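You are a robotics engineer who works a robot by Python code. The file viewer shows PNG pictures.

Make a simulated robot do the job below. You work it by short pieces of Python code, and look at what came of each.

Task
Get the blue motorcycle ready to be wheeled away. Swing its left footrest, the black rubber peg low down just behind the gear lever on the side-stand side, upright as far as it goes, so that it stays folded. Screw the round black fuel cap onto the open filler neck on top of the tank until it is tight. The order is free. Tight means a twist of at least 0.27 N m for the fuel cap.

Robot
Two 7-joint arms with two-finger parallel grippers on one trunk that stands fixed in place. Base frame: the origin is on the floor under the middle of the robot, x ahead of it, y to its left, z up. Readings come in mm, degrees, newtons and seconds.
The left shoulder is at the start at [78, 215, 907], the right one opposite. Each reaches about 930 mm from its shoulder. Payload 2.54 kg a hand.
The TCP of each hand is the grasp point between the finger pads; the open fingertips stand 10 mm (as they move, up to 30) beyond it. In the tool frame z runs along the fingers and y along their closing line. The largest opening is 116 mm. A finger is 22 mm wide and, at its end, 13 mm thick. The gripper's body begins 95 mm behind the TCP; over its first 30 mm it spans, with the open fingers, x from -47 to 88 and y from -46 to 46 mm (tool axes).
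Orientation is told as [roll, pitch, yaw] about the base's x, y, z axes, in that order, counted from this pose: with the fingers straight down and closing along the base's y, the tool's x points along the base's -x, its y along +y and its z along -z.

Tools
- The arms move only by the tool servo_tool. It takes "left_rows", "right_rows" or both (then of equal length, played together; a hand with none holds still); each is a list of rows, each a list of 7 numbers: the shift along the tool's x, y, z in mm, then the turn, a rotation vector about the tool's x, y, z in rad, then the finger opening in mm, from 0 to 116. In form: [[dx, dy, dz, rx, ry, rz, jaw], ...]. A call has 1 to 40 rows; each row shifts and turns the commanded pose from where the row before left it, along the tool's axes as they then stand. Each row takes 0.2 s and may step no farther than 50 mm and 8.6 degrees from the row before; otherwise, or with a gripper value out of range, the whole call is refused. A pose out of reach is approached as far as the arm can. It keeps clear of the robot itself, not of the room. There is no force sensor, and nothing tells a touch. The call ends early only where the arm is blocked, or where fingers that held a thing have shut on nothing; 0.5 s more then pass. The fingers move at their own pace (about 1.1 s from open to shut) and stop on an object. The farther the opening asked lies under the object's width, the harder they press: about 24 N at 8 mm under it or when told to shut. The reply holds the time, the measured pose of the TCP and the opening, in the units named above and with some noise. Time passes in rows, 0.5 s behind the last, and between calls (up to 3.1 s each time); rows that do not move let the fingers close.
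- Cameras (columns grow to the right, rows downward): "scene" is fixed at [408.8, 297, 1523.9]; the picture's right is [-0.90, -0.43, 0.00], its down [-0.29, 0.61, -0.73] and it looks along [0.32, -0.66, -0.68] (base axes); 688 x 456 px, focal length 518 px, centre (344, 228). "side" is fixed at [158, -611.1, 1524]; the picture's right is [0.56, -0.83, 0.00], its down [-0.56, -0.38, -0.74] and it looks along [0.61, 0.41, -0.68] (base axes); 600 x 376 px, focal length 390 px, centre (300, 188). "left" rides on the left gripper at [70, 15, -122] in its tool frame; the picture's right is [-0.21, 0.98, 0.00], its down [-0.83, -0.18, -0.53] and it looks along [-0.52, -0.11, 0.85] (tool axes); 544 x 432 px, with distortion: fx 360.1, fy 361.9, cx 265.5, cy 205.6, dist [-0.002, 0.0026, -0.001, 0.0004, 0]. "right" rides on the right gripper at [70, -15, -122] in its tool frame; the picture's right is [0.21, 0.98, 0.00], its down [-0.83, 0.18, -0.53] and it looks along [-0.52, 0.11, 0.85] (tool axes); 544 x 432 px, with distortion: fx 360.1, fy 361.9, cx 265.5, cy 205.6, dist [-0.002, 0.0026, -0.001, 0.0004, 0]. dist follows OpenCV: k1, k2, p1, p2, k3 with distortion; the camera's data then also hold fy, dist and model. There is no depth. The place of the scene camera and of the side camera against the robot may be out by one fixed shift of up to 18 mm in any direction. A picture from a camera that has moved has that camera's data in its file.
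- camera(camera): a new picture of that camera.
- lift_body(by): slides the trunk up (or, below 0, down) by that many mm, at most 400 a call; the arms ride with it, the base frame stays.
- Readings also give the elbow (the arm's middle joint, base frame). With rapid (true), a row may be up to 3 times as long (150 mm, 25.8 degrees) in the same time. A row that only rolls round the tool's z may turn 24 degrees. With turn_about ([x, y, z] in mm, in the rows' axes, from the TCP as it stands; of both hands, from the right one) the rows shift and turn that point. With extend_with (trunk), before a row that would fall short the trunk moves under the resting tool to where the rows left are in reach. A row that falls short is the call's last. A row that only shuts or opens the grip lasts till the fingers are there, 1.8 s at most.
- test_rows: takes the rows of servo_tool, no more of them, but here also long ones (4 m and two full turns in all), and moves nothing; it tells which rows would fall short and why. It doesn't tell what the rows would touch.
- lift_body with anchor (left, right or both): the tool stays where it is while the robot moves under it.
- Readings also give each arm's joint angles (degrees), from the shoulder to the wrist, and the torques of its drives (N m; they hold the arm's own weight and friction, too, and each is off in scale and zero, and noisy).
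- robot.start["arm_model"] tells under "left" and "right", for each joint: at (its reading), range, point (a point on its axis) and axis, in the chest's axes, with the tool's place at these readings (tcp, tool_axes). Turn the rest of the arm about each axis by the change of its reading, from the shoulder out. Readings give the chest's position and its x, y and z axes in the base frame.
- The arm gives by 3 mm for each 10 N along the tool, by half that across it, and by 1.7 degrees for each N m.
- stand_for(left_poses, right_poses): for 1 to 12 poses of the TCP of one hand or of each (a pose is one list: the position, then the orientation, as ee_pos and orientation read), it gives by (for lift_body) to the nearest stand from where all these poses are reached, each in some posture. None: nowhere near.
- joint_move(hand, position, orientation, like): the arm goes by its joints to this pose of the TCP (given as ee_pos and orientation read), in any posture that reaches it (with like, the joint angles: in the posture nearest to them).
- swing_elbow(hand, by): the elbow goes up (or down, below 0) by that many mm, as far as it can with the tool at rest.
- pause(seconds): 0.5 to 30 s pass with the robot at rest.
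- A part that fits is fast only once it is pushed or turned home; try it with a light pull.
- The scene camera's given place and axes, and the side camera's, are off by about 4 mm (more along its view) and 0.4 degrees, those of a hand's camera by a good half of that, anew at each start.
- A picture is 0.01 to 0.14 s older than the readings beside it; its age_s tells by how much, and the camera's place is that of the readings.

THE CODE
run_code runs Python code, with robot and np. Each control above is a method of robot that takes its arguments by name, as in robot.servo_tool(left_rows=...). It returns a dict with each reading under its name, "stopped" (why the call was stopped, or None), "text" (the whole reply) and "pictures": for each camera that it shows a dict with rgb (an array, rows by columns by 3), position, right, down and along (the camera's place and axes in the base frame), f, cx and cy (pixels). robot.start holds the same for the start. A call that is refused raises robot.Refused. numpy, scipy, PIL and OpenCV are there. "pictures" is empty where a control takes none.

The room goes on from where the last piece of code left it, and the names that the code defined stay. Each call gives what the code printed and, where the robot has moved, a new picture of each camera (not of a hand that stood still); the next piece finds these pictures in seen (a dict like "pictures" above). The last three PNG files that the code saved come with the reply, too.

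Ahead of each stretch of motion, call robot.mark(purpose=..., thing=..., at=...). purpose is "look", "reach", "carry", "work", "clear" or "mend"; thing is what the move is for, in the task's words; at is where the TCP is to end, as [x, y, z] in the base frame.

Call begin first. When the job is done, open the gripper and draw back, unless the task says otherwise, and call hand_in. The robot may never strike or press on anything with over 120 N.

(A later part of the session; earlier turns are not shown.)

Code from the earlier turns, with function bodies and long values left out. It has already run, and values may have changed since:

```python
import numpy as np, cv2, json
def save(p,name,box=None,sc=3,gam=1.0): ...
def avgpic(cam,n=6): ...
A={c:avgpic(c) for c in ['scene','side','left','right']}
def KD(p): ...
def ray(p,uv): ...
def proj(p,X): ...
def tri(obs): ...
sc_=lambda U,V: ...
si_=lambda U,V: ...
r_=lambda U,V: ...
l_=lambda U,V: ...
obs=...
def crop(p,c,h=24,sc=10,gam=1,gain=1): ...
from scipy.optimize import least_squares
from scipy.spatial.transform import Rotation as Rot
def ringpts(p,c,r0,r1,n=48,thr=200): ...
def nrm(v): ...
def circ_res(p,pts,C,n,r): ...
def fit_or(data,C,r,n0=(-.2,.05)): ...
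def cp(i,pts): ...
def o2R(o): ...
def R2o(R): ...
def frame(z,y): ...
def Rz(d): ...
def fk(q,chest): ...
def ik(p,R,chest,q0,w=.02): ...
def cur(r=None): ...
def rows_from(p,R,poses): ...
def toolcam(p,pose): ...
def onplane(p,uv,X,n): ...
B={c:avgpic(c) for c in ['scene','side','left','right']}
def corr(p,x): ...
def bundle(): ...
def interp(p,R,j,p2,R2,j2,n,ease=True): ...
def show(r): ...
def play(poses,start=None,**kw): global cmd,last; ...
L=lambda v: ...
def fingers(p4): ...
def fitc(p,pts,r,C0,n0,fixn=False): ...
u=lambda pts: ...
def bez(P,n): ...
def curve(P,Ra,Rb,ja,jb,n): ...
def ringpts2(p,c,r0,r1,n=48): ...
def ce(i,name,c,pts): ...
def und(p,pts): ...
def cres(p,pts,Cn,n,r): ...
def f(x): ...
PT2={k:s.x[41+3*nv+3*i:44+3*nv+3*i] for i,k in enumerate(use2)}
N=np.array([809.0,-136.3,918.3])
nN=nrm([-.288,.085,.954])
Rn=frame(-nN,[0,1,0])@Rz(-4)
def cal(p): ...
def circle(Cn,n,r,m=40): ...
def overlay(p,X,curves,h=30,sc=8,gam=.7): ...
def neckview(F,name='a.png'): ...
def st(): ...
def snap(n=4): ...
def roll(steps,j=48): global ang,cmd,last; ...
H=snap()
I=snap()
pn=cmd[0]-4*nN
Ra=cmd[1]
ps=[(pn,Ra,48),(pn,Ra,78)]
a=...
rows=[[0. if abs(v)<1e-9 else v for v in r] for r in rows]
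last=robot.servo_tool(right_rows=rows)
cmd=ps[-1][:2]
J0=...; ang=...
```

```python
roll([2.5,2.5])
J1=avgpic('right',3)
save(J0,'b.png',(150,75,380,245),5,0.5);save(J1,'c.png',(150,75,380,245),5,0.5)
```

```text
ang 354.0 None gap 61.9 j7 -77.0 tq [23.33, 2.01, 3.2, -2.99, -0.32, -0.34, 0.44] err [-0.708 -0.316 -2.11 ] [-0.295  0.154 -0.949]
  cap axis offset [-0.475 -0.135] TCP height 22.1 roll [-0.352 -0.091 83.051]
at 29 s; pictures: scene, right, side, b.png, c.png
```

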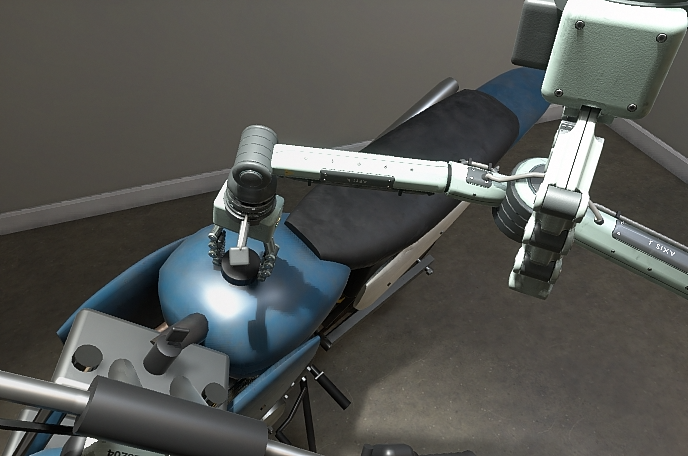

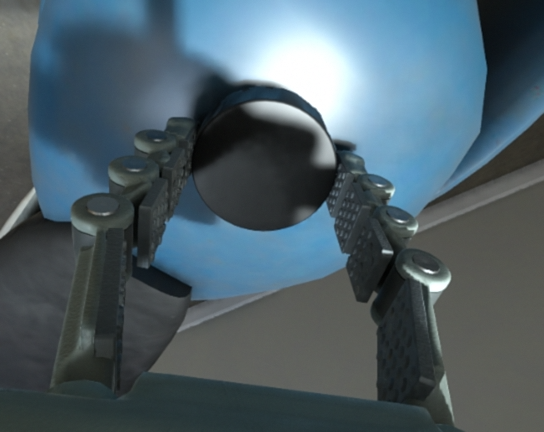

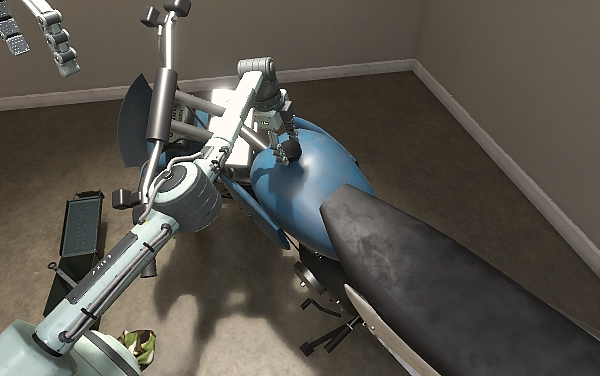

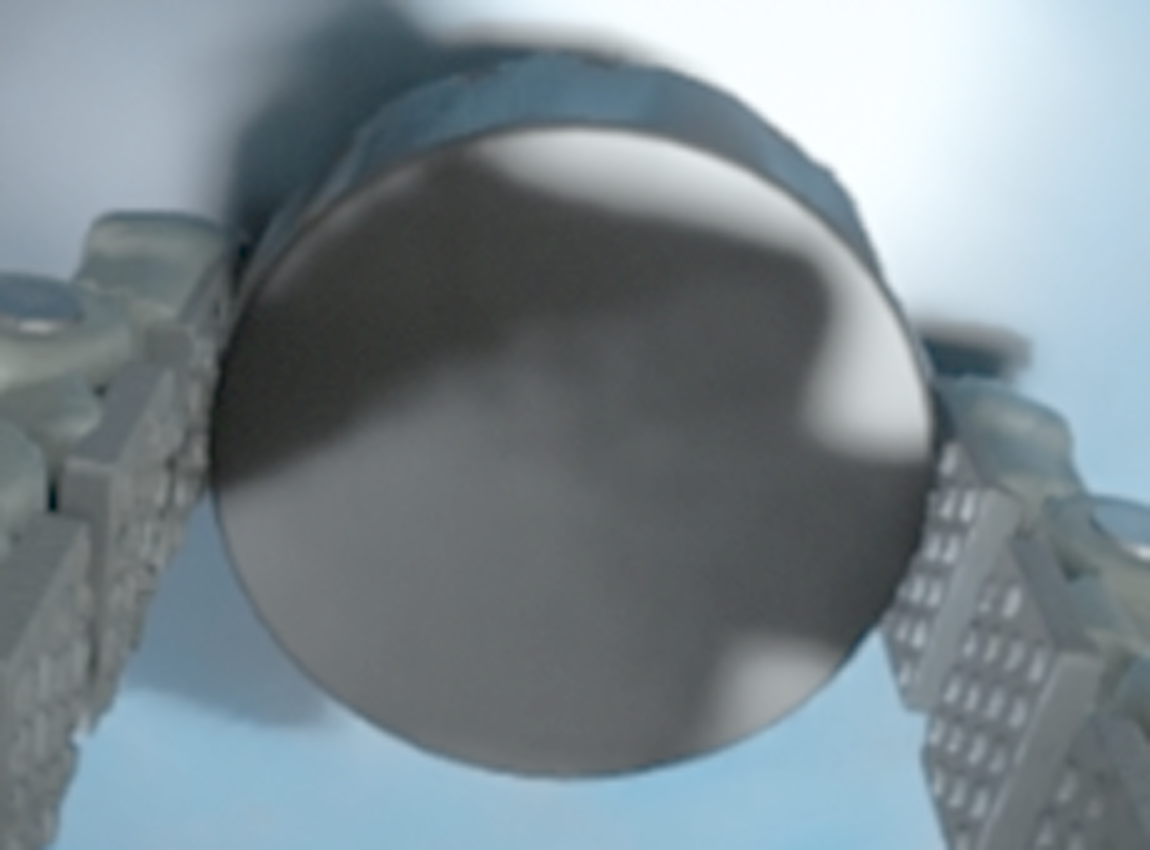

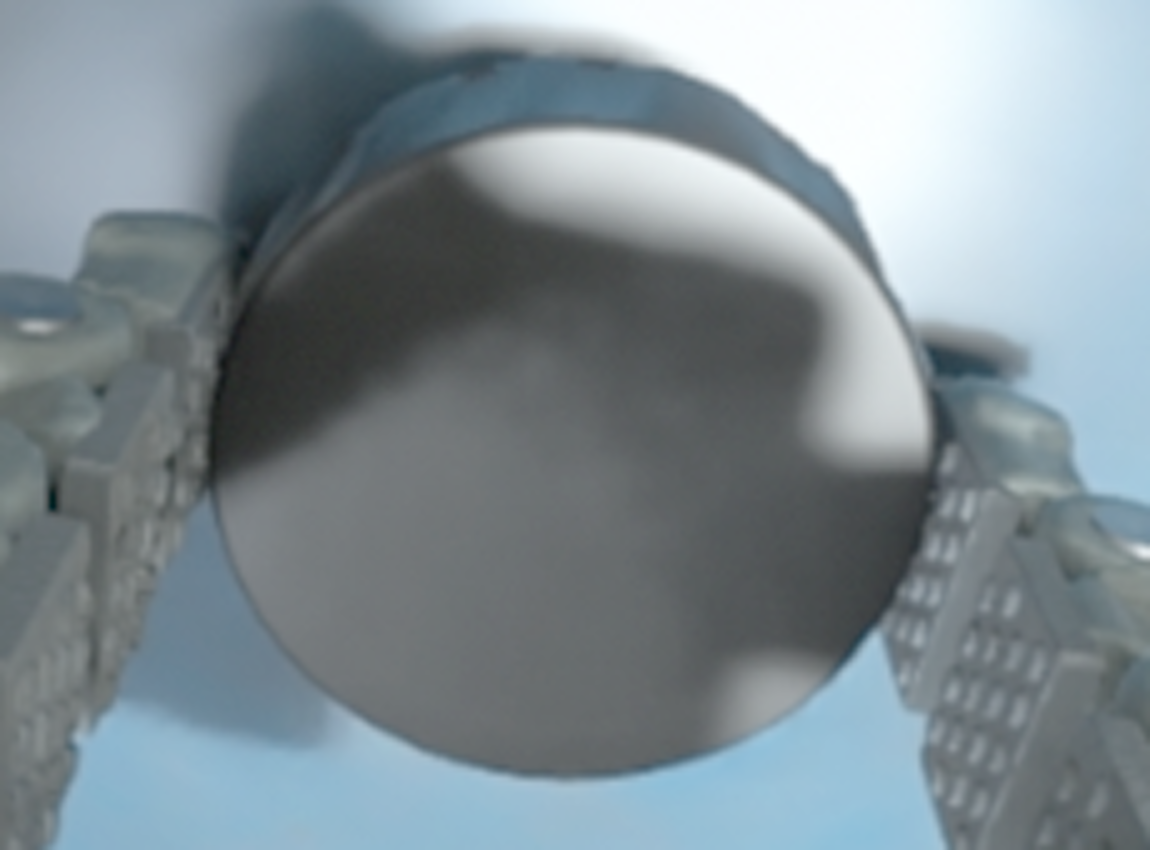

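```python
roll([4,4])
J2=avgpic('right',3);save(J2,'c.png',(150,75,380,245),5,0.5)
```

```text
ang 362.0 None gap 61.9 j7 -68.6 tq [22.31, 1.38, 3.5, -2.08, 0.24, 0.63, 0.54] err [-0.73   0.945 -1.45 ] [-0.393  0.012 -0.922]
  cap axis offset [-1.741 -0.037] TCP height 21.4 roll [-0.314 -0.306 91.077]
at 30 s; pictures: scene, right, side, c.png
```

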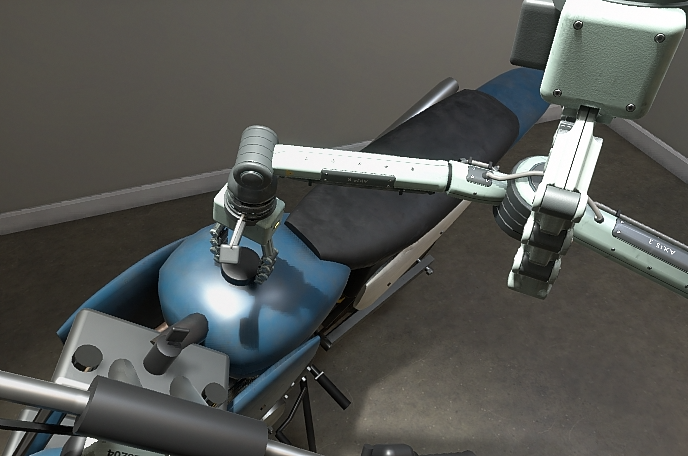

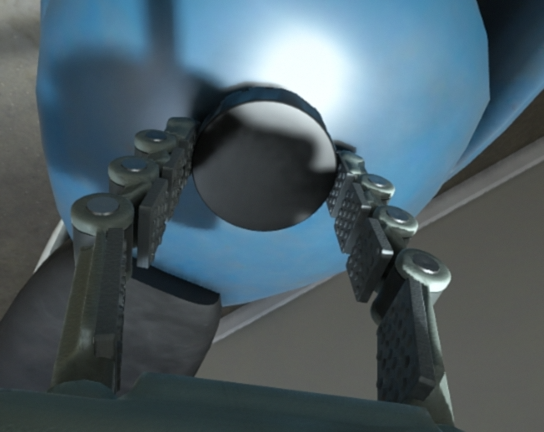

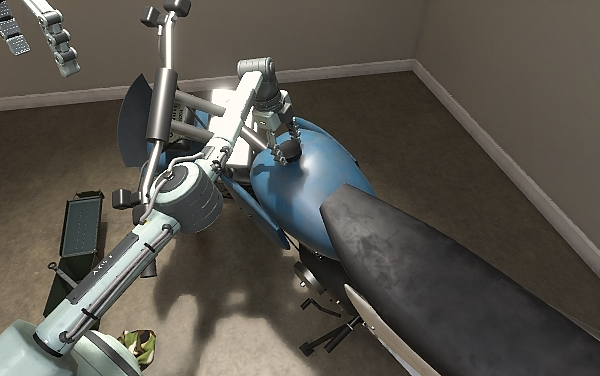

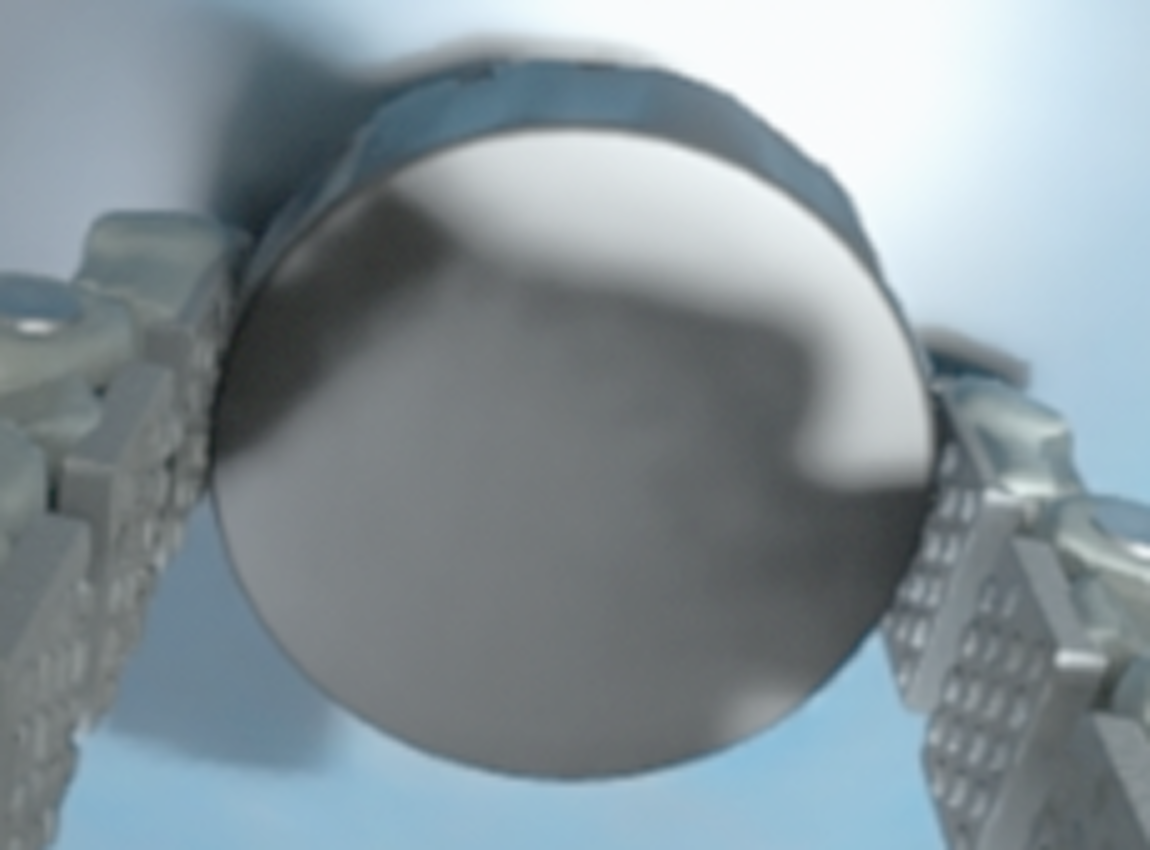

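```python
uL=nrm([nN[0],nN[1],0]);Z=np.array([0,0,1.]);fw=np.cross(uL,Z);d0=np.cross(nN,fw)
Hh=PT2['collar'].copy();print(uL,fw,d0,nrm(PT2['pegtip']-Hh),np.linalg.norm(PT2['pegtip']-Hh))
def Rp(pitch): a=np.radians(pitch);return frame(-uL*np.cos(a)-Z*np.sin(a),fw)
Rg=Rp(40);grip=Hh+88*d0
pre=grip-125*Rg[:,2];dz=250
p1=cmd[0]+2*nN
top=pre+[0,0,dz]
P=[p1,p1+200*nN,[430,-290,1130],[400,-330,780],top+[-110,10,60],top]
pts,ss=bez(P,26)
Rm=Rn@Rz(20)
path=[]
rollang=np.degrees(Rot.from_matrix(cmd[1].T@frame(-nN,fw)).as_rotvec())[2];print(rollang)
sm=lambda x:(lambda s:3*s*s-2*s**3)(np.clip(x,0,1))
pit0=90-np.degrees(np.arccos(nN[2]))
for p,s in zip(pts,ss):
    path.append((p,Rp(pit0+(40-pit0)*sm((s-.15)/.85))@Rz(-rollang*(1-sm((s-.04)/.9))),80+(60-80)*(s>.3)))
q=np.array(last['right_joint angles']);chn=np.array(last['chest position'])
for p,R,j in path:
    q,e=ik(p,R,chn,q);print(p.round(),'s',round((p-N)@uL),'h',round((p-N)@nN),'lat',round((p-N)@d0),q.round(),round(e,1),fk(q,chn)[2][3].round())
rel=[(p1,cmd[1],48),(p1,cmd[1],80)]
rr=np.array(rows_from(*cmd,rel+path));print(np.linalg.norm(rr[:,:3],axis=1).max(),np.degrees(np.linalg.norm(rr[:,3:6],axis=1)).max())
print(robot.test_rows(right_rows=rr.tolist())['text'])
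# obstacles
print('reservoir',tri([(cal(A['left']),np.array([373,97.])),(cal(B['left']),np.array([349,68.])),(cal(B['side']),np.array([121,196.]))]))
print('pod',tri([(cal(A['left']),np.array([305,112.])),(cal(B['left']),np.array([295,84.])),(cal(B['side']),np.array([147,213.]))]))
print('shroud bolt',tri([(cal(A['left']),np.array([277.3,216.])),(cal(A['right']),np.array([334,303.5]))]))
```

```text
[-0.959  0.283  0.   ] [ 0.283  0.959 -0.   ] [-0.915  0.27  -0.3  ] [-0.906  0.274 -0.323] 112.24834040605226
-72.27690064499744
[ 800. -134.  950.] s 9 h 33 lat -1 [ 106.    6. -105.   32.  -82.   83.  -67.] 0.0 [ 417. -235. 1129.]
[ 794. -134.  965.] s 16 h 49 lat 1 [ 107.    7. -105.   34.  -82.   84.  -66.] 0.0 [ 414. -241. 1138.]
[ 783. -135.  983.] s 26 h 70 lat 5 [ 110.    9. -105.   38.  -81.   86.  -64.] 0.0 [ 409. -253. 1150.]
[ 767. -138. 1003.] s 40 h 93 lat 13 [ 112.   12. -104.   44.  -81.   87.  -62.] 0.0 [ 401. -271. 1164.]
[ 745. -145. 1022.] s 59 h 116 lat 25 [ 115.   16. -104.   51.  -81.   89.  -60.] 0.0 [ 390. -295. 1179.]
[ 717. -155. 1037.] s 83 h 138 lat 43 [ 118.   21. -104.   60.  -80.   90.  -58.] 0.0 [ 375. -324. 1190.]
[ 685. -169. 1046.] s 110 h 154 lat 66 [ 121.   27. -103.   70.  -80.   91.  -57.] 0.0 [ 357. -357. 1198.]
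[ 650. -185. 1047.] s 139 h 164 lat 94 [ 123.   34. -103.   81.  -80.   91.  -56.] 0.0 [ 335. -392. 1200.]
[ 614. -203. 1039.] s 168 h 165 lat 124 [ 125.   40. -103.   92.  -82.   91.  -57.] 0.0 [ 310. -426. 1195.]
[ 580. -222. 1022.] s 195 h 157 lat 155 [ 126.   47. -104.  102.  -84.   90.  -58.] 0.0 [ 285. -459. 1183.]
[ 550. -241.  995.] s 219 h 139 lat 186 [ 126.   54. -105.  113.  -88.   89.  -60.] 0.0 [ 260. -487. 1165.]
[ 525. -258.  962.] s 238 h 113 lat 214 [ 126.   61. -107.  122.  -94.   87.  -63.] 0.0 [ 236. -510. 1143.]
[ 507. -272.  923.] s 251 h 80 lat 238 [ 124.   66. -110.  130. -102.   84.  -66.] 0.0 [ 214. -528. 1120.]
[ 496. -285.  881.] s 258 h 42 lat 258 [ 120.   71. -114.  135. -112.   81.  -69.] 0.0 [ 198. -540. 1097.]
[ 491. -295.  837.] s 260 h 1 lat 272 [ 115.   74. -119.  138. -125.   77.  -71.] 0.0 [ 188. -546. 1078.]
[ 493. -302.  794.] s 256 h -42 lat 282 [ 109.   74. -124.  138. -138.   73.  -72.] 0.0 [ 189. -547. 1065.]
[ 500. -308.  752.] s 248 h -84 lat 286 [ 103.   72. -128.  136. -150.   69.  -70.] 0.0 [ 201. -543. 1054.]
[ 512. -312.  713.] s 236 h -125 lat 286 [  97.   69. -131.  131. -160.   67.  -67.] 0.0 [ 222. -535. 1043.]
[ 527. -314.  677.] s 220 h -164 lat 282 [ 101.   60. -142.  125. -164.   63.  -59.] 7.2 [ 266. -511. 1058.]
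[ 545. -316.  646.] s 202 h -199 lat 275 [ 101.   50. -147.  119. -164.   61.  -53.] 18.5 [ 310. -478. 1066.]
[ 564. -316.  619.] s 184 h -230 lat 265 [  97.   45. -147.  112. -164.   59.  -51.] 24.9 [ 334. -455. 1054.]
[ 584. -317.  597.] s 164 h -257 lat 253 [  94.   41. -147.  106. -164.   57.  -49.] 27.6 [ 351. -436. 1041.]
[ 603. -318.  580.] s 146 h -279 lat 241 [  92.   38. -147.  100. -164.   55.  -47.] 28.0 [ 363. -420. 1029.]
[ 620. -318.  567.] s 130 h -296 lat 229 [  90.   35. -147.   95. -164.   53.  -46.] 26.9 [ 371. -408. 1019.]
[ 634. -319.  558.] s 116 h -309 lat 219 [  88.   34. -147.   91. -164.   51.  -46.] 25.3 [ 376. -400. 1012.]
[ 643. -320.  553.] s 107 h -317 lat 212 [  87.   33. -147.   89. -164.   49.  -45.] 23.9 [ 378. -395. 1007.]
45.39337166419093 6.981988523388915
right hand would fall short: row 21, 22, 23, 25 (row 21: joint 5 at its end (1 is at the shoulder); short by 11.0 mm and 1.0 degrees; another posture of the arm reaches the last pose; with extend_with the robot looks for a place from which the rows are in reach)
reservoir (array([468.9, 105.6, 899. ]), [array([0.1, 1. ]), array([-0.4,  2. ]), array([-1.3,  0.9])])
pod (array([478.1,  33.7, 876.7]), [array([-0.9,  1.8]), array([0.7, 0.2]), array([-0.8,  0.7])])
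shroud bolt (array([735.4, -41.4, 687.1]), [array([-0.1,  0.2]), array([ 0.1, -0.2])])
at 30 s; pictures: scene, side
```

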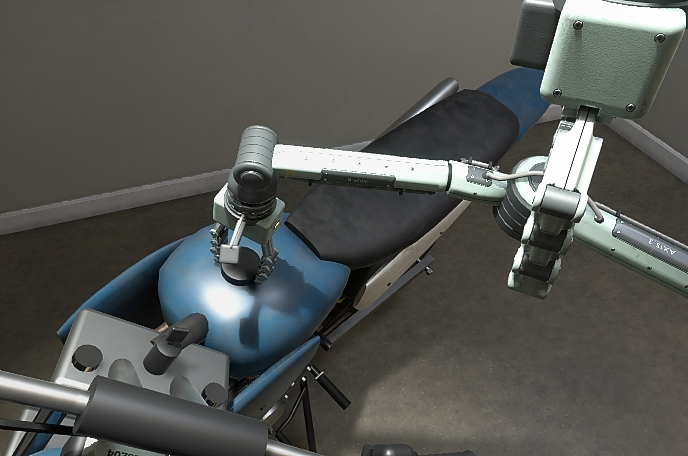

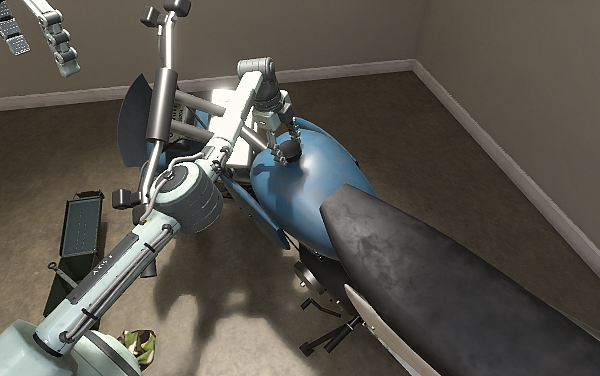

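```python
def ik3(p,R,chest,q0,q3):
    def f(q):
        a,b,_,_=fk(q,chest);return np.r_[a-p,300*Rot.from_matrix(b@R.T).as_rotvec(),.5*(q[2]-q3)]
    s=least_squares(f,q0);return s.x,np.linalg.norm(s.fun[:6])
chD=chn-[0,0,dz]
def pegd(a): a=np.radians(a);return d0*np.cos(a)+nN*np.sin(a)
for q3 in [-90,-60,-30]:
    q=np.array([40,35,q3,80,-130,40,-50.])
    for nm,X,pit,back in [('pre',grip,40,125),('grip',grip,40,16),('45',Hh+88*pegd(45),40,16),('90',Hh+88*pegd(90),40,16),('90/30',Hh+88*pegd(90),30,16),('105',Hh+88*pegd(105),35,16)]:
        R=Rp(pit);q,e=ik3(X-back*R[:,2],R,chD,q,q3);pt=fk(q,chD)[2];print(q3,nm,q.round(),round(e,1),pt[3].round(),pt[5].round(),'wrist lat',round((pt[5]-N)@d0))
for k,v in PT2.items(): print(k,'lat',round((v-N)@d0),'fw',round((v-Hh)@fw),'h',round((v-Hh)@nN))
```

```text
-90 pre [  50.   50.  -90.   90. -179.   52.  -80.] 0.0 [ 261. -470.  632.] [ 470. -269.  454.] wrist lat 413
-90 grip [  49.   35.  -90.   57. -179.   34.  -80.] 0.0 [ 305. -400.  594.] [ 551. -293.  384.] wrist lat 355
-90 45 [  55.   42.  -90.   70. -171.   40.  -87.] 0.0 [ 302. -434.  630.] [ 556. -294.  451.] wrist lat 329
-90 90 [  61.   40.  -90.   63. -160.   37.  -98.] 0.0 [ 325. -423.  650.] [ 606. -309.  494.] wrist lat 267
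-90 90/30 [  57.   40.  -90.   64. -183.   38.  -78.] 0.0 [ 315. -422.  633.] [ 582. -302.  458.] wrist lat 301
-90 105 [  60.   37.  -90.   57. -169.   34.  -91.] 0.0 [ 332. -410.  643.] [ 615. -312.  481.] wrist lat 262
-60 pre [  29.   46.  -60.   90. -182.   52.  -98.] 0.0 [ 211. -456.  571.] [ 470. -269.  454.] wrist lat 413
-60 grip [  36.   32.  -60.   57. -183.   34. -102.] 0.0 [ 266. -386.  546.] [ 551. -293.  384.] wrist lat 355
-60 45 [  38.   39.  -60.   70. -175.   42. -108.] 0.0 [ 263. -420.  571.] [ 556. -294.  451.] wrist lat 329
-60 90 [  46.   36.  -60.   63. -166.   41. -117.] 0.0 [ 295. -409.  592.] [ 606. -309.  494.] wrist lat 267
-60 90/30 [  42.   36.  -60.   64. -187.   37.  -99.] 0.0 [ 280. -408.  576.] [ 582. -302.  458.] wrist lat 301
-60 105 [  46.   34.  -60.   57. -174.   36. -112.] 0.0 [ 303. -396.  588.] [ 615. -312.  481.] wrist lat 262
-30 pre [  12.   33.  -30.   90. -186.   51. -122.] 0.0 [ 159. -399.  501.] [ 470. -269.  454.] wrist lat 413
-30 grip [  25.   23.  -30.   57. -187.   33. -127.] 0.0 [ 234. -341.  500.] [ 551. -293.  384.] wrist lat 355
-30 45 [  25.   28.  -30.   70. -180.   43. -131.] 0.0 [ 229. -368.  511.] [ 556. -294.  451.] wrist lat 329
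-30 90 [  34.   27.  -30.   63. -174.   44. -138.] 0.0 [ 272. -362.  535.] [ 606. -309.  494.] wrist lat 267
-30 90/30 [  30.   26.  -30.   64. -191.   35. -124.] 0.0 [ 252. -360.  520.] [ 582. -302.  458.] wrist lat 301
-30 105 [  36.   25.  -30.   57. -180.   37. -134.] 0.0 [ 281. -352.  537.] [ 615. -312.  481.] wrist lat 262
pegtip lat 244 fw 1 h -3
collar lat 132 fw 0 h 0
foot lat 293 fw 121 h -203
geartip lat 208 fw 180 h -18
bolt lat 153 fw 209 h 67
panel tip lat 112 fw -47 h 441
shroud tip lat 142 fw 153 h 529
at 30 s; pictures: none, as the robot has not moved
```

```python
dz=265;chD=chn-[0,0,dz]
Rg=Rp(27);grip=Hh+88*d0
def chk(qa,qb,chest):
    for s in np.linspace(0,1,11):
        t,R,pts,_=fk(qa+(qb-qa)*s,chest);tip=t+28*R[:,2];print('  ',t.round(),R[:,2].round(2),'tip lat',round((tip-N)@d0),'h',round((tip-N)@nN),'elb',pts[3].round(),'wr',pts[5].round())
for V,pit in [([500,-280,900],70),([480,-300,740],65)]:
    V=np.array(V,float);qa,e=ik3(V,Rp(pit),chn,np.array([120,60,-105,120,-95,88,-70.]),-105)
    top=grip-170*Rg[:,2]+[0,0,dz]
    qb,e=ik3(top,Rg,chn,np.array([40,50,-70,95,-10,-55,95.]),-80);print(qa.round(),qb.round(),top)
    chk(qa,qb,chn)
q=qb
for nm,X,pit,back in [('grip',grip,27,16),('45',Hh+88*pegd(45),32,16),('90',Hh+88*pegd(90),37,16),('105',Hh+88*pegd(105),37,16)]:
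    R=Rp(pit);q,e=ik3(X-back*R[:,2],R,chD,q,-80);pt=fk(q,chD)[2];print(nm,q.round(),round(e,1),pt[3].round(),pt[5].round())
```

```text
[ 117.   67. -105.  125.  -95.   86. -107.] [ 33.  51. -80.  98. -25. -62. 109.] [ 589.675 -304.247  564.483]
   [ 500. -280.  900.] [ 0.33 -0.1  -0.94] tip lat 248 h 31 elb [ 219. -530. 1103.] wr [ 423. -257. 1121.]
   [ 506. -210.  864.] [ 0.27  0.19 -0.94] tip lat 276 h 2 elb [ 235. -525. 1085.] wr [ 443. -256. 1086.]
   [ 513. -146.  845.] [ 0.22  0.46 -0.86] tip lat 295 h -9 elb [ 249. -521. 1064.] wr [ 460. -254. 1047.]
   [525. -95. 839.] [ 0.23  0.67 -0.71] tip lat 300 h -10 elb [ 259. -516. 1040.] wr [ 472. -252. 1005.]
   [549. -63. 838.] [ 0.3   0.8  -0.52] tip lat 285 h -10 elb [ 265. -511. 1014.] wr [ 479. -251.  960.]
   [582. -54. 832.] [ 0.43  0.83 -0.35] tip lat 254 h -21 elb [ 268. -506.  986.] wr [ 480. -249.  913.]
   [619. -69. 811.] [ 0.61  0.76 -0.22] tip lat 216 h -50 elb [ 266. -500.  956.] wr [ 475. -248.  864.]
   [ 649. -108.  772.] [ 0.79  0.59 -0.18] tip lat 184 h -101 elb [ 259. -494.  926.] wr [ 464. -247.  815.]
   [ 660. -165.  712.] [ 0.91  0.35 -0.23] tip lat 172 h -168 elb [ 247. -489.  897.] wr [ 446. -246.  766.]
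   [ 642. -233.  640.] [ 0.94  0.05 -0.33] tip lat 189 h -242 elb [ 230. -483.  869.] wr [ 421. -245.  717.]
   [ 590. -304.  564.] [ 0.85 -0.25 -0.45] tip lat 242 h -308 elb [ 208. -476.  844.] wr [ 389. -245.  671.]
[  88.   74. -105.  131. -127.   73.  -98.] [ 33.  51. -80.  98. -25. -62. 109.] [ 589.675 -304.247  564.483]
   [ 480. -300.  740.] [ 0.41 -0.12 -0.91] tip lat 307 h -117 elb [ 196. -545. 1029.] wr [ 385. -272.  953.]
   [ 471. -234.  711.] [ 0.32  0.15 -0.94] tip lat 346 h -136 elb [ 208. -540. 1017.] wr [ 397. -270.  931.]
   [ 466. -171.  702.] [ 0.25  0.41 -0.87] tip lat 373 h -135 elb [ 217. -535. 1003.] wr [ 407. -268.  907.]
   [ 473. -120.  707.] [ 0.25  0.62 -0.74] tip lat 380 h -123 elb [ 225. -529.  986.] wr [ 414. -266.  882.]
   [494. -85. 721.] [ 0.32  0.76 -0.57] tip lat 363 h -109 elb [ 231. -523.  968.] wr [ 420. -263.  855.]
   [528. -73. 732.] [ 0.45  0.8  -0.4 ] tip lat 328 h -104 elb [ 234. -516.  949.] wr [ 422. -260.  826.]
   [568. -84. 732.] [ 0.62  0.73 -0.28] tip lat 282 h -115 elb [ 235. -509.  928.] wr [ 422. -257.  797.]
   [ 605. -120.  714.] [ 0.79  0.57 -0.22] tip lat 239 h -145 elb [ 233. -502.  907.] wr [ 419. -254.  766.]
   [ 627. -173.  677.] [ 0.91  0.33 -0.24] tip lat 210 h -193 elb [ 227. -494.  886.] wr [ 412. -251.  735.]
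   [ 624. -238.  625.] [ 0.94  0.04 -0.33] tip lat 209 h -252 elb [ 219. -485.  864.] wr [ 403. -248.  703.]
   [ 590. -304.  564.] [ 0.85 -0.25 -0.45] tip lat 242 h -308 elb [ 208. -476.  844.] wr [ 389. -245.  671.]
grip [ 41.  34. -80.  57. -28. -39. 116.] 0.0 [ 277. -395.  547.] [ 520. -284.  336.]
45 [ 47.  42. -80.  72.  -7. -43.  98.] 0.0 [ 279. -437.  589.] [ 536. -289.  422.]
90 [ 55.  41. -80.  66.  13. -40.  80.] 0.0 [ 310. -429.  618.] [ 598. -307.  484.]
105 [ 57.  38. -80.  59.  16. -37.  77.] 0.0 [ 323. -415.  620.] [ 620. -313.  488.]
at 30 s; pictures: none, as the robot has not moved
```

```python
dz=265;chD=chn-[0,0,dz]
grip=Hh+92*d0
Rpre=Rp(58)
pre=grip-125*Rp(50)[:,2];top=pre+[0,0,dz]
P=[p1,p1+190*nN,[470,-290,1080],[470,-330,780],top+[-80,0,80],top]
pts,ss=bez(P,23)
path=[(p,Rp(pit0+(58-pit0)*sm((s-.4)/.6))@Rz(-rollang*(1-sm((s-.04)/.9))),80+(60-80)*(s>.3)) for p,s in zip(pts,ss)]
q=np.array(last['right_joint angles'])
for p,R,j in path:
    q,e=ik(p,R,chn,q);print(p.round(),'s',round((p-N)@uL),'h',round((p-N)@nN),'lat',round((p-N)@d0),q.round(),round(e,1),fk(q,chn)[2][3].round())
fold=[]
for a,pit in [(0,52),(30,52),(60,50),(90,48),(105,48)]:
    R=Rp(pit);X=Hh+92*pegd(a)-18*R[:,2];fold.append((X+[0,0,dz],R,60))
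    q,e=ik(X,R,chD,q);print(a,q.round(),round(e,1),round((fk(q,chD)[2][5]-N)@d0))
rr=np.array(rows_from(*cmd,rel+path));print(np.linalg.norm(rr[:,:3],axis=1).max(),np.degrees(np.linalg.norm(rr[:,3:6],axis=1)).max())
print(robot.test_rows(right_rows=rows_from(*cmd,rel+path+fold))['text'])
```

```text
[ 800. -134.  950.] s 9 h 33 lat -1 [ 106.    6. -105.   32.  -82.   83.  -67.] 0.0 [ 417. -235. 1129.]
[ 793. -134.  966.] s 16 h 50 lat 1 [ 108.    8. -105.   34.  -82.   84.  -66.] 0.0 [ 414. -242. 1139.]
[ 781. -136.  985.] s 27 h 72 lat 6 [ 110.   10. -105.   39.  -81.   86.  -64.] 0.0 [ 408. -256. 1152.]
[ 762. -141. 1005.] s 43 h 95 lat 15 [ 113.   14. -104.   46.  -81.   87.  -62.] 0.0 [ 399. -278. 1167.]
[ 737. -151. 1021.] s 65 h 118 lat 31 [ 116.   19. -104.   55.  -81.   89.  -60.] 0.0 [ 386. -308. 1180.]
[ 707. -165. 1031.] s 90 h 135 lat 52 [ 118.   24. -104.   65.  -80.   90.  -59.] 0.0 [ 369. -342. 1190.]
[ 673. -183. 1032.] s 118 h 144 lat 78 [ 121.   31. -104.   75.  -80.   90.  -59.] 0.0 [ 349. -378. 1192.]
[ 638. -203. 1022.] s 145 h 143 lat 107 [ 122.   38. -104.   85.  -81.   90.  -60.] 0.0 [ 327. -413. 1188.]
[ 607. -224. 1003.] s 169 h 132 lat 136 [ 123.   44. -104.   95.  -82.   90.  -63.] 0.0 [ 304. -446. 1176.]
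[ 579. -245.  975.] s 190 h 111 lat 164 [ 122.   51. -105.  103.  -84.   88.  -68.] 0.0 [ 282. -473. 1160.]
[ 558. -263.  940.] s 205 h 82 lat 189 [ 121.   56. -107.  110.  -88.   86.  -73.] 0.0 [ 262. -496. 1140.]
[ 544. -280.  900.] s 213 h 47 lat 209 [ 119.   61. -110.  116.  -94.   82.  -79.] 0.0 [ 244. -513. 1120.]
[ 537. -293.  858.] s 216 h 7 lat 225 [ 115.   65. -113.  119. -100.   78.  -84.] 0.0 [ 231. -524. 1102.]
[ 537. -304.  815.] s 214 h -35 lat 235 [ 112.   67. -116.  121. -108.   73.  -89.] 0.0 [ 226. -529. 1087.]
[ 543. -312.  773.] s 206 h -77 lat 240 [ 107.   67. -120.  120. -116.   67.  -91.] 0.0 [ 229. -530. 1075.]
[ 553. -317.  734.] s 194 h -118 lat 240 [ 103.   65. -122.  118. -123.   62.  -92.] 0.0 [ 240. -525. 1064.]
[ 568. -321.  698.] s 179 h -156 lat 237 [  99.   62. -124.  114. -129.   57.  -92.] 0.0 [ 256. -517. 1053.]
[ 585. -322.  667.] s 162 h -191 lat 230 [  95.   59. -125.  109. -133.   54.  -91.] 0.0 [ 273. -507. 1042.]
[ 602. -323.  641.] s 145 h -221 lat 222 [  91.   56. -125.  104. -136.   50.  -90.] 0.0 [ 290. -495. 1030.]
[ 619. -323.  619.] s 129 h -246 lat 213 [  88.   53. -125.   98. -137.   48.  -89.] 0.0 [ 305. -483. 1019.]
[ 634. -323.  602.] s 115 h -267 lat 204 [  86.   50. -124.   94. -138.   45.  -89.] 0.0 [ 316. -471. 1009.]
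[ 646. -323.  590.] s 103 h -282 lat 197 [  84.   48. -124.   90. -137.   44.  -89.] 0.0 [ 325. -462. 1002.]
[ 654. -323.  582.] s 96 h -292 lat 192 [  83.   46. -124.   87. -137.   42.  -89.] 0.0 [ 331. -455.  997.]
0 [  70.   34. -122.   59. -143.   29.  -86.] 0.0 312
30 [  76.   38. -122.   69. -141.   34.  -88.] 0.0 300
60 [  80.   39. -122.   70. -139.   35.  -91.] 0.0 275
90 [  82.   37. -122.   63. -133.   32.  -97.] 0.0 237
105 [  81.   34. -122.   55. -125.   29. -104.] 0.0 213
45.380318289041604 7.282819999791656
every row is in reach
at 30 s; pictures: scene, side
```

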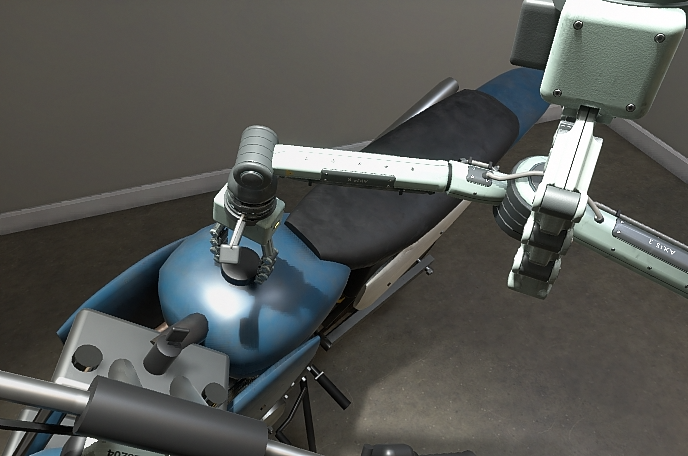

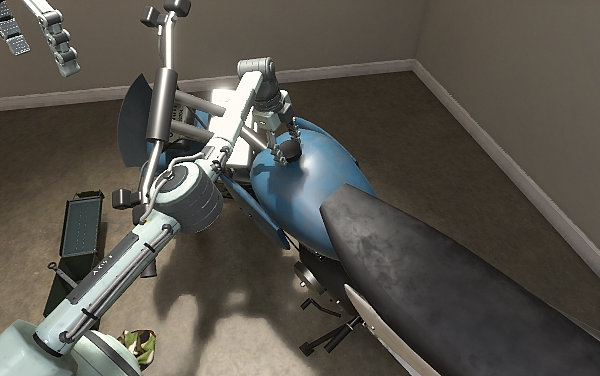

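```python
p2=p1+32*nN
top=pre+[0,0,dz]+22*uL
P=[p2,p2+110*nN+40*uL,[470,-290,1060],[465,-330,780],top+[-65,0,80],top]
pts,ss=bez(P,21)
path=[(p,Rp(pit0+(58-pit0)*sm((s-.4)/.6))@Rz(-rollang*(1-sm(s/.95))),60) for p,s in zip(pts,ss)]
rise=interp(p1,cmd[1],80,p2,cmd[1],80,2)
rr=np.array(rows_from(*cmd,rel+rise+path));print(np.linalg.norm(rr[:,:3],axis=1).max(),np.degrees(np.linalg.norm(rr[:,3:6],axis=1)).max())
txt=robot.test_rows(right_rows=rows_from(*cmd,rel+rise+path+fold))['text'];print(txt)
if txt.startswith('every'):
    robot.mark(purpose='clear',thing='fuel cap',at=L(p2))
    play(rel+rise,cmd);st()
    K=snap(3)
    robot.mark(purpose='reach',thing='left footrest',at=L(top))
    play(path,cmd)
    save(K['right'],'a.png',None,2,.7)
```

```text
46.477357082524485 7.549643793665078
every row is in reach
t 31.7 stopped None
  right_ee_pos [794.6, -129.9, 969.9]
  right_orientation [17.0, -5.0, -89.4]
  right_finger_gap 79.8
  right_joint angles [108.7, 6.1, -108.6, 31.8, -77.6, 83.8, -67.2]
  right_joint torques [24.74, 0.4, 4.09, -3.66, -0.27, -0.34, -0.02]
  right_elbow [413.5, -232.5, 1142.1]
  chest position [47.1, -0.1, 1037.4]
  err tool [1.949 0.184 0.09 ] [-0.318  0.26  -0.015]
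  cap axis offset [-0.899  2.617] TCP height 53.9 roll [-0.455 -0.054 91.984]
t 36.2 stopped None
  right_ee_pos [633.2, -316.5, 579.6]
  right_orientation [0.1, -32.0, -16.4]
  right_finger_gap 59.8
  right_joint angles [83.3, 47.5, -124.8, 91.3, -140.0, 44.1, -85.8]
  right_joint torques [18.01, 1.73, 6.87, -0.06, -0.75, 0.01, 0.05]
  right_elbow [322.0, -463.7, 996.9]
  chest position [48.7, 0.6, 1037.7]
  err tool [1.277 0.568 1.866] [-0.123  0.    -0.037]
at 36 s; pictures: scene, right, side, a.png
```

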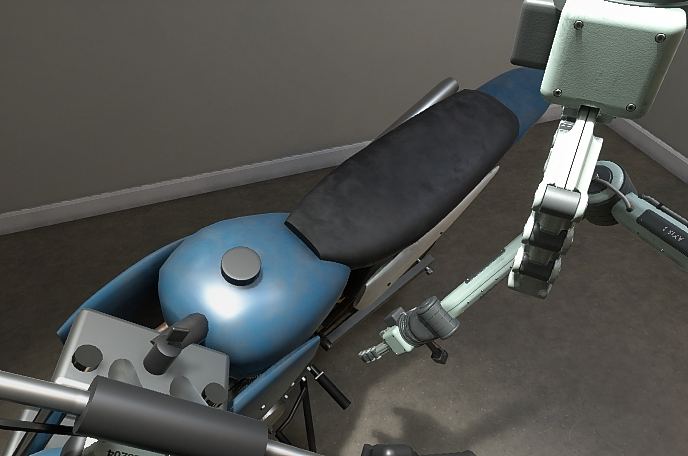

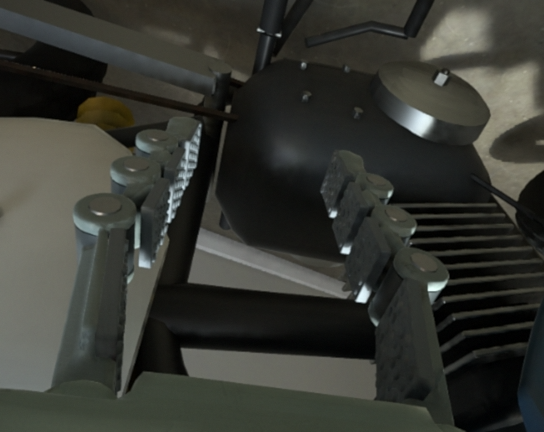

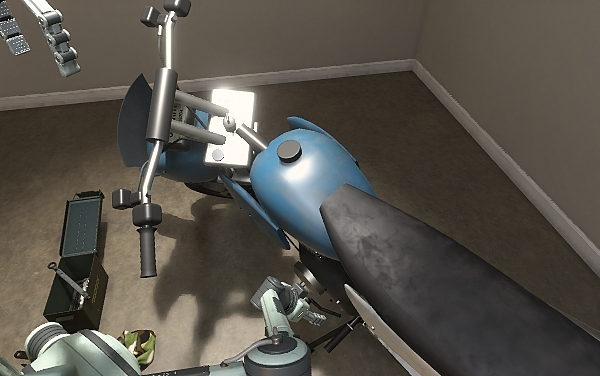

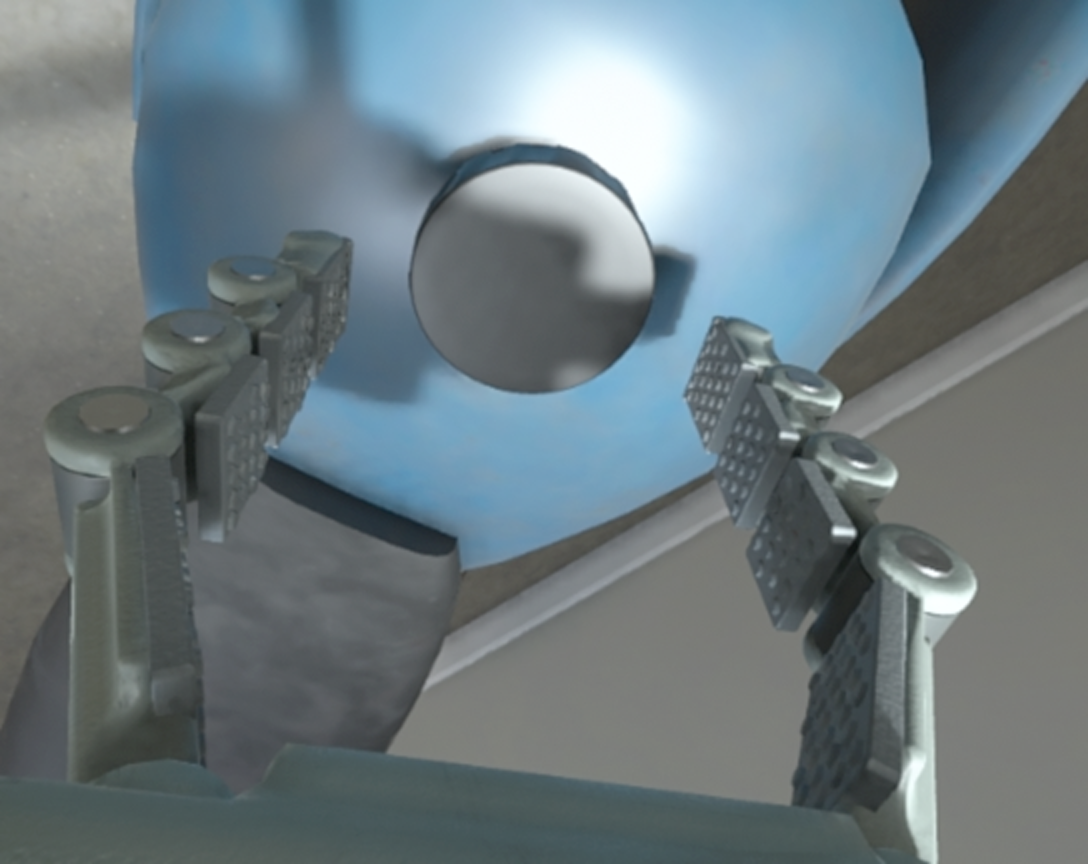

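```python
M=snap(4);poseM=cur();z0=last['chest position'][2]
robot.mark(purpose='reach',thing='left footrest',at=L(top-[0,0,dz]))
last=robot.lift_body(by=-dz);print(last['text'])
cmd=(cmd[0]-[0,0,dz],cmd[1])
O=snap(5);poseO=cur()
save(O['right'],'a.png',(170,60,390,260),5,.5)
save(M['right'],'b.png',(190,0,470,150),5,.5)
```

```text
t: 40.0
left_ee_pos: [406.1, 1.1, 1022.5]
left_orientation: [-0.2, 0.1, 0.1]
left_finger_gap: 116.1
left_joint angles: [158.7, 5.5, -116.2, 57.7, -23.8, 115.2, -128.7]
left_joint torques: [9.39, 5.83, 2.62, -5.9, 0.0, -0.06, -0.05]
left_elbow: [212.6, 230.1, 1092.0]
right_ee_pos: [633.4, -316.6, 316.0]
right_orientation: [0.1, -32.0, -16.6]
right_finger_gap: 59.8
right_joint angles: [83.7, 47.6, -125.2, 91.7, -140.1, 44.1, -85.5]
right_joint torques: [17.52, 0.61, 6.74, -0.7, -0.68, -0.05, 0.0]
right_elbow: [322.3, -461.7, 732.1]
trunk travel left (down, up): [-8.0, 281.0]
chest position: [47.2, 0.1, 771.8]
chest axes: [[1.0, 0.0, 0.0], [0.0, 1.0, 0.0], [0.0, 0.0, 1.0]]
at 40 s; pictures: scene, right, left, side, a.png, b.png
```

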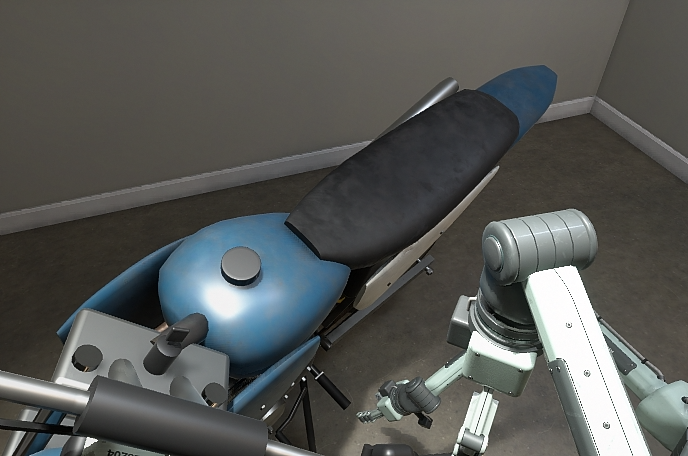

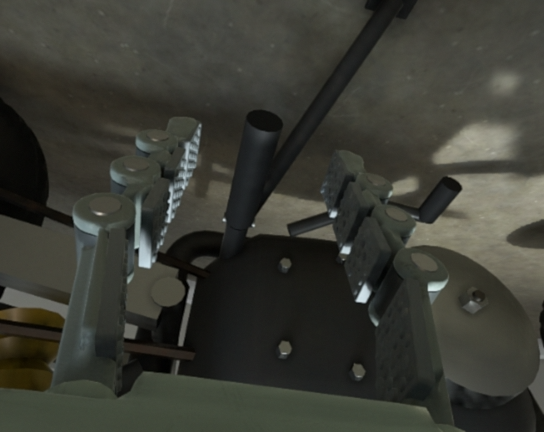

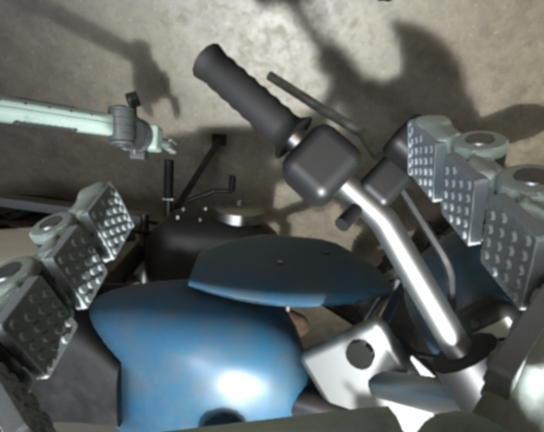

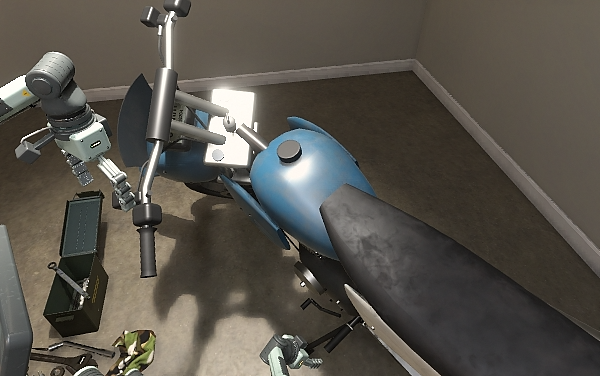

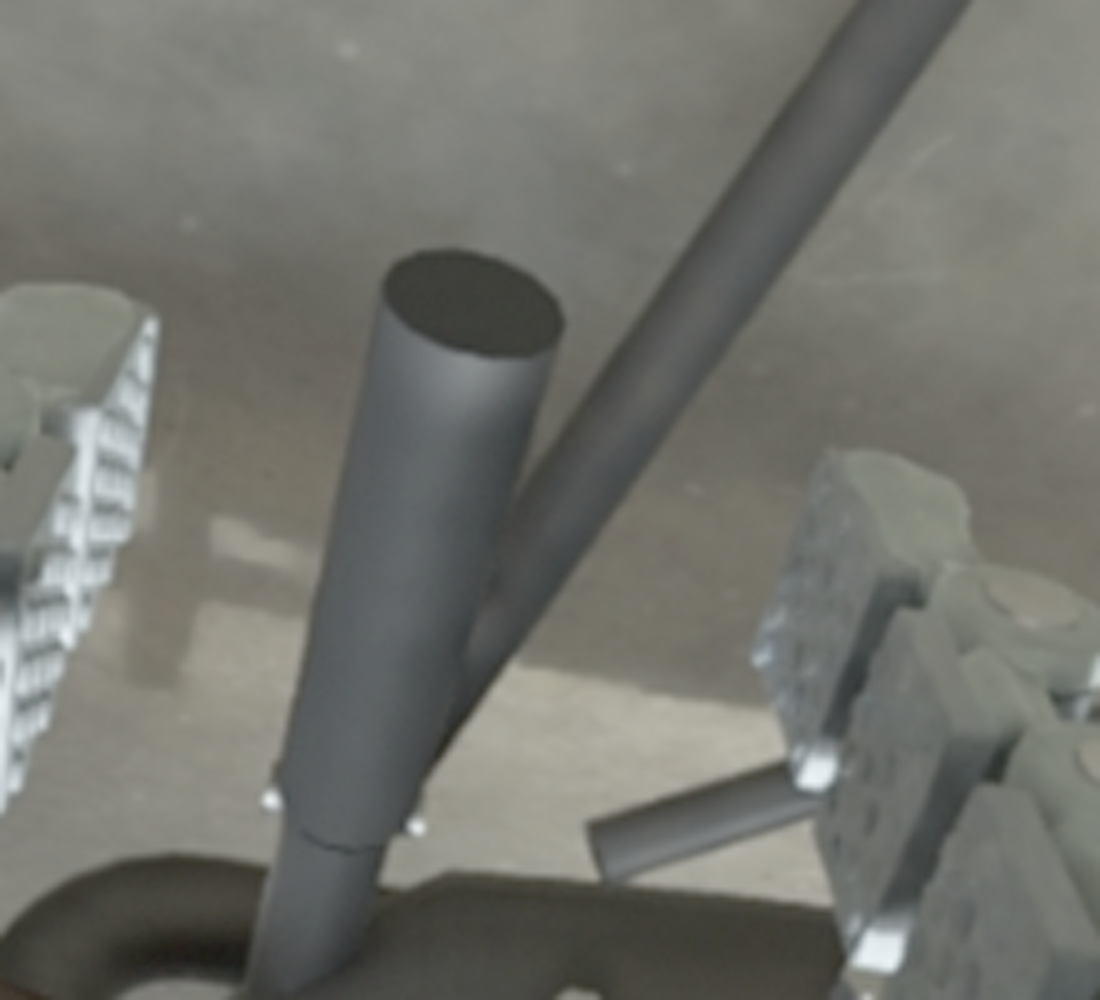

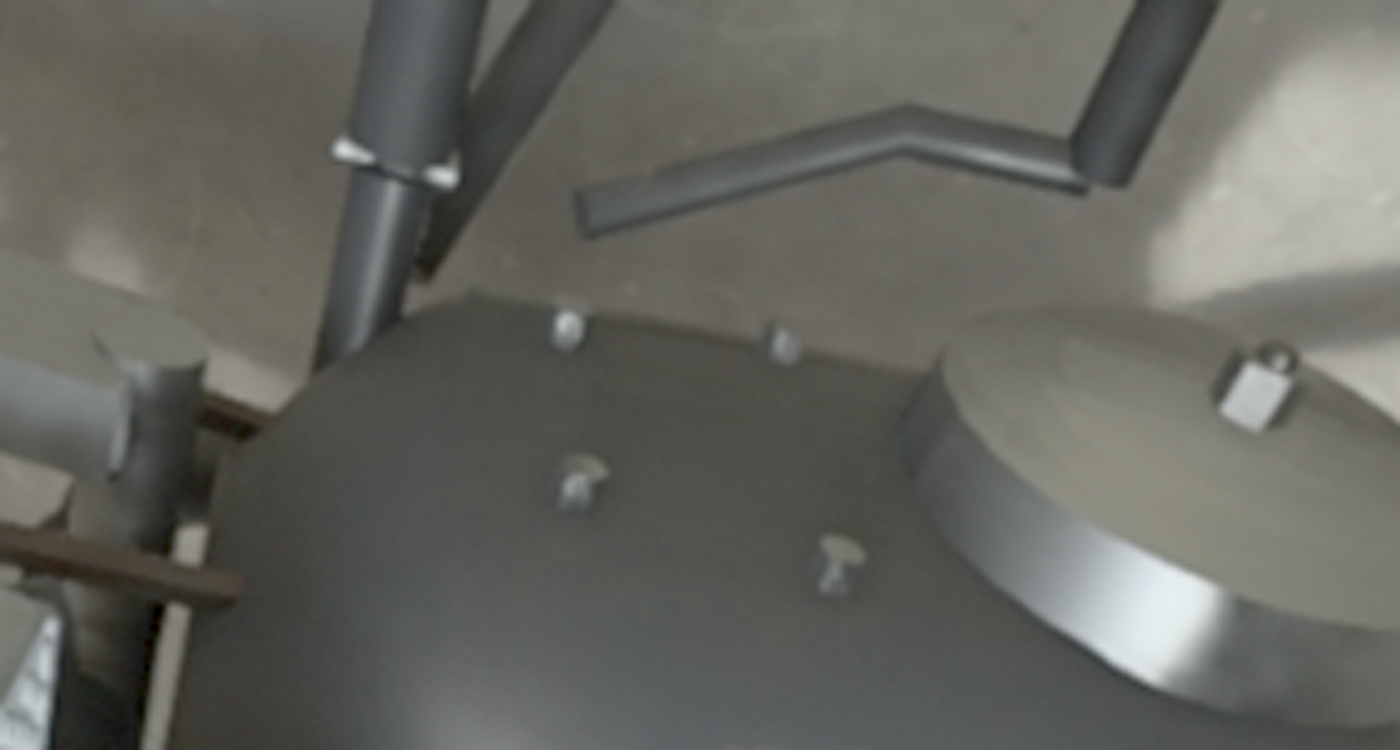

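```python
o_=lambda U,V:(cal(O['right']),np.array([170+U/5,60+V/5]))
m_=lambda U,V:(cal(M['right']),np.array([190+U/5,V/5]))
pa=tri([o_(266,797),m_(334,150)]);pb=tri([o_(423,827),m_(458,178)]);print(pa,pb,nrm(pb[0]-pa[0]))
Hn=(pa[0]+pb[0])/2
calobs=lambda k:[(cal(p),uv) for p,uv in obs[k]]
print(tri([o_(344.5,812),m_(396,164)]+calobs('collar')))
tp=tri([o_(474,304)]+calobs('pegtip'));print(tp,nrm(tp[0]-Hn),np.linalg.norm(tp[0]-Hn))
bk=lambda X:np.array([(X-Hn)@d0,(X-Hn)@fw,(X-Hn)@nN]).round(1)
print('tip',bk(tp[0]),'tip on plane',bk(onplane(*o_(474,304),Hn,nN)),'dia',np.linalg.norm(onplane(*o_(383,288),tp[0],d0)-onplane(*o_(565,322),tp[0],d0)))
print('bolt1',bk(tri([(cal(O['right']),np.array([285,263.])),m_(568,318)])[0]))
print('bolt2',bk(tri([(cal(O['right']),np.array([285,348.])),m_(578,470)])[0]))
print('swing pivot',bk(tri([(cal(O['right']),np.array([167,291.])),m_(150,342)])[0]))
```

```text
(array([ 814.2, -383.7,  248.9]), [array([-0.5, -0.1]), array([0.3, 0. ])]) (array([ 821.9, -353.3,  249.8]), [array([0.5, 0.1]), array([-0.4, -0.1])]) [0.245 0.969 0.029]
(array([ 815.1, -369.7,  250.5]), [array([-1.9, -0.2]), array([-1.2, -1.4]), array([-0.1,  0. ]), array([-0.3, -0.4]), array([0.4, 0.1]), array([0.2, 0.2])])
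(array([ 713.7, -339.4,  212.8]), [array([-3.4, -0.3]), array([-0.2,  0.1]), array([-0.3,  0.1]), array([0.3, 0.1]), array([0.2, 0.2])]) [-0.913  0.255 -0.32 ] 114.33125119581253
tip [114.3  -1.6  -2.3] tip on plane [116.2   0.6  -0. ] dia 27.323864568865353
bolt1 [-17.3  50.2  25.1]
bolt2 [-12.7  50.  108.5]
swing pivot [-26.7 -51.1  67.9]
at 40 s; pictures: none, as the robot has not moved
```

```python
Hn=np.array([817.3,-368.0,249.2]);Rg=Rp(50);rad=95
def pegpose(a,r=None): return Hn+(r or rad)*pegd(a)-17*Rg[:,2]
pg=pegpose(0)
app=curve([cmd[0],pg-50*Rg[:,2],pg],cmd[1],Rg,52,52,8)+[(pg,Rg,20)]
txt=robot.test_rows(right_rows=rows_from(*cmd,app+[(pegpose(a),Rg,20) for a in range(10,110,10)]))['text'];print(txt)
if txt.startswith('every'):
    robot.mark(purpose='reach',thing='left footrest',at=L(pg))
    play(app,cmd)
    Q=snap(3);save(Q['right'],'a.png',(150,75,380,345),4,.5)
```

```text
every row is in reach
t 43.6 stopped None
  right_ee_pos [719.6, -338.4, 232.5]
  right_orientation [0.2, -40.1, -16.6]
  right_finger_gap 27.4
  right_joint angles [69.0, 33.7, -121.0, 60.1, -149.7, 30.4, -80.2]
  right_joint torques [19.89, 5.0, 4.51, -3.0, -0.53, 0.8, -0.02]
  right_elbow [353.0, -397.7, 655.1]
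  chest position [47.2, 0.1, 771.7]
  err tool [1.184 0.734 0.573] [-0.099 -0.1    0.12 ]
at 44 s; pictures: scene, right, side, a.png
```

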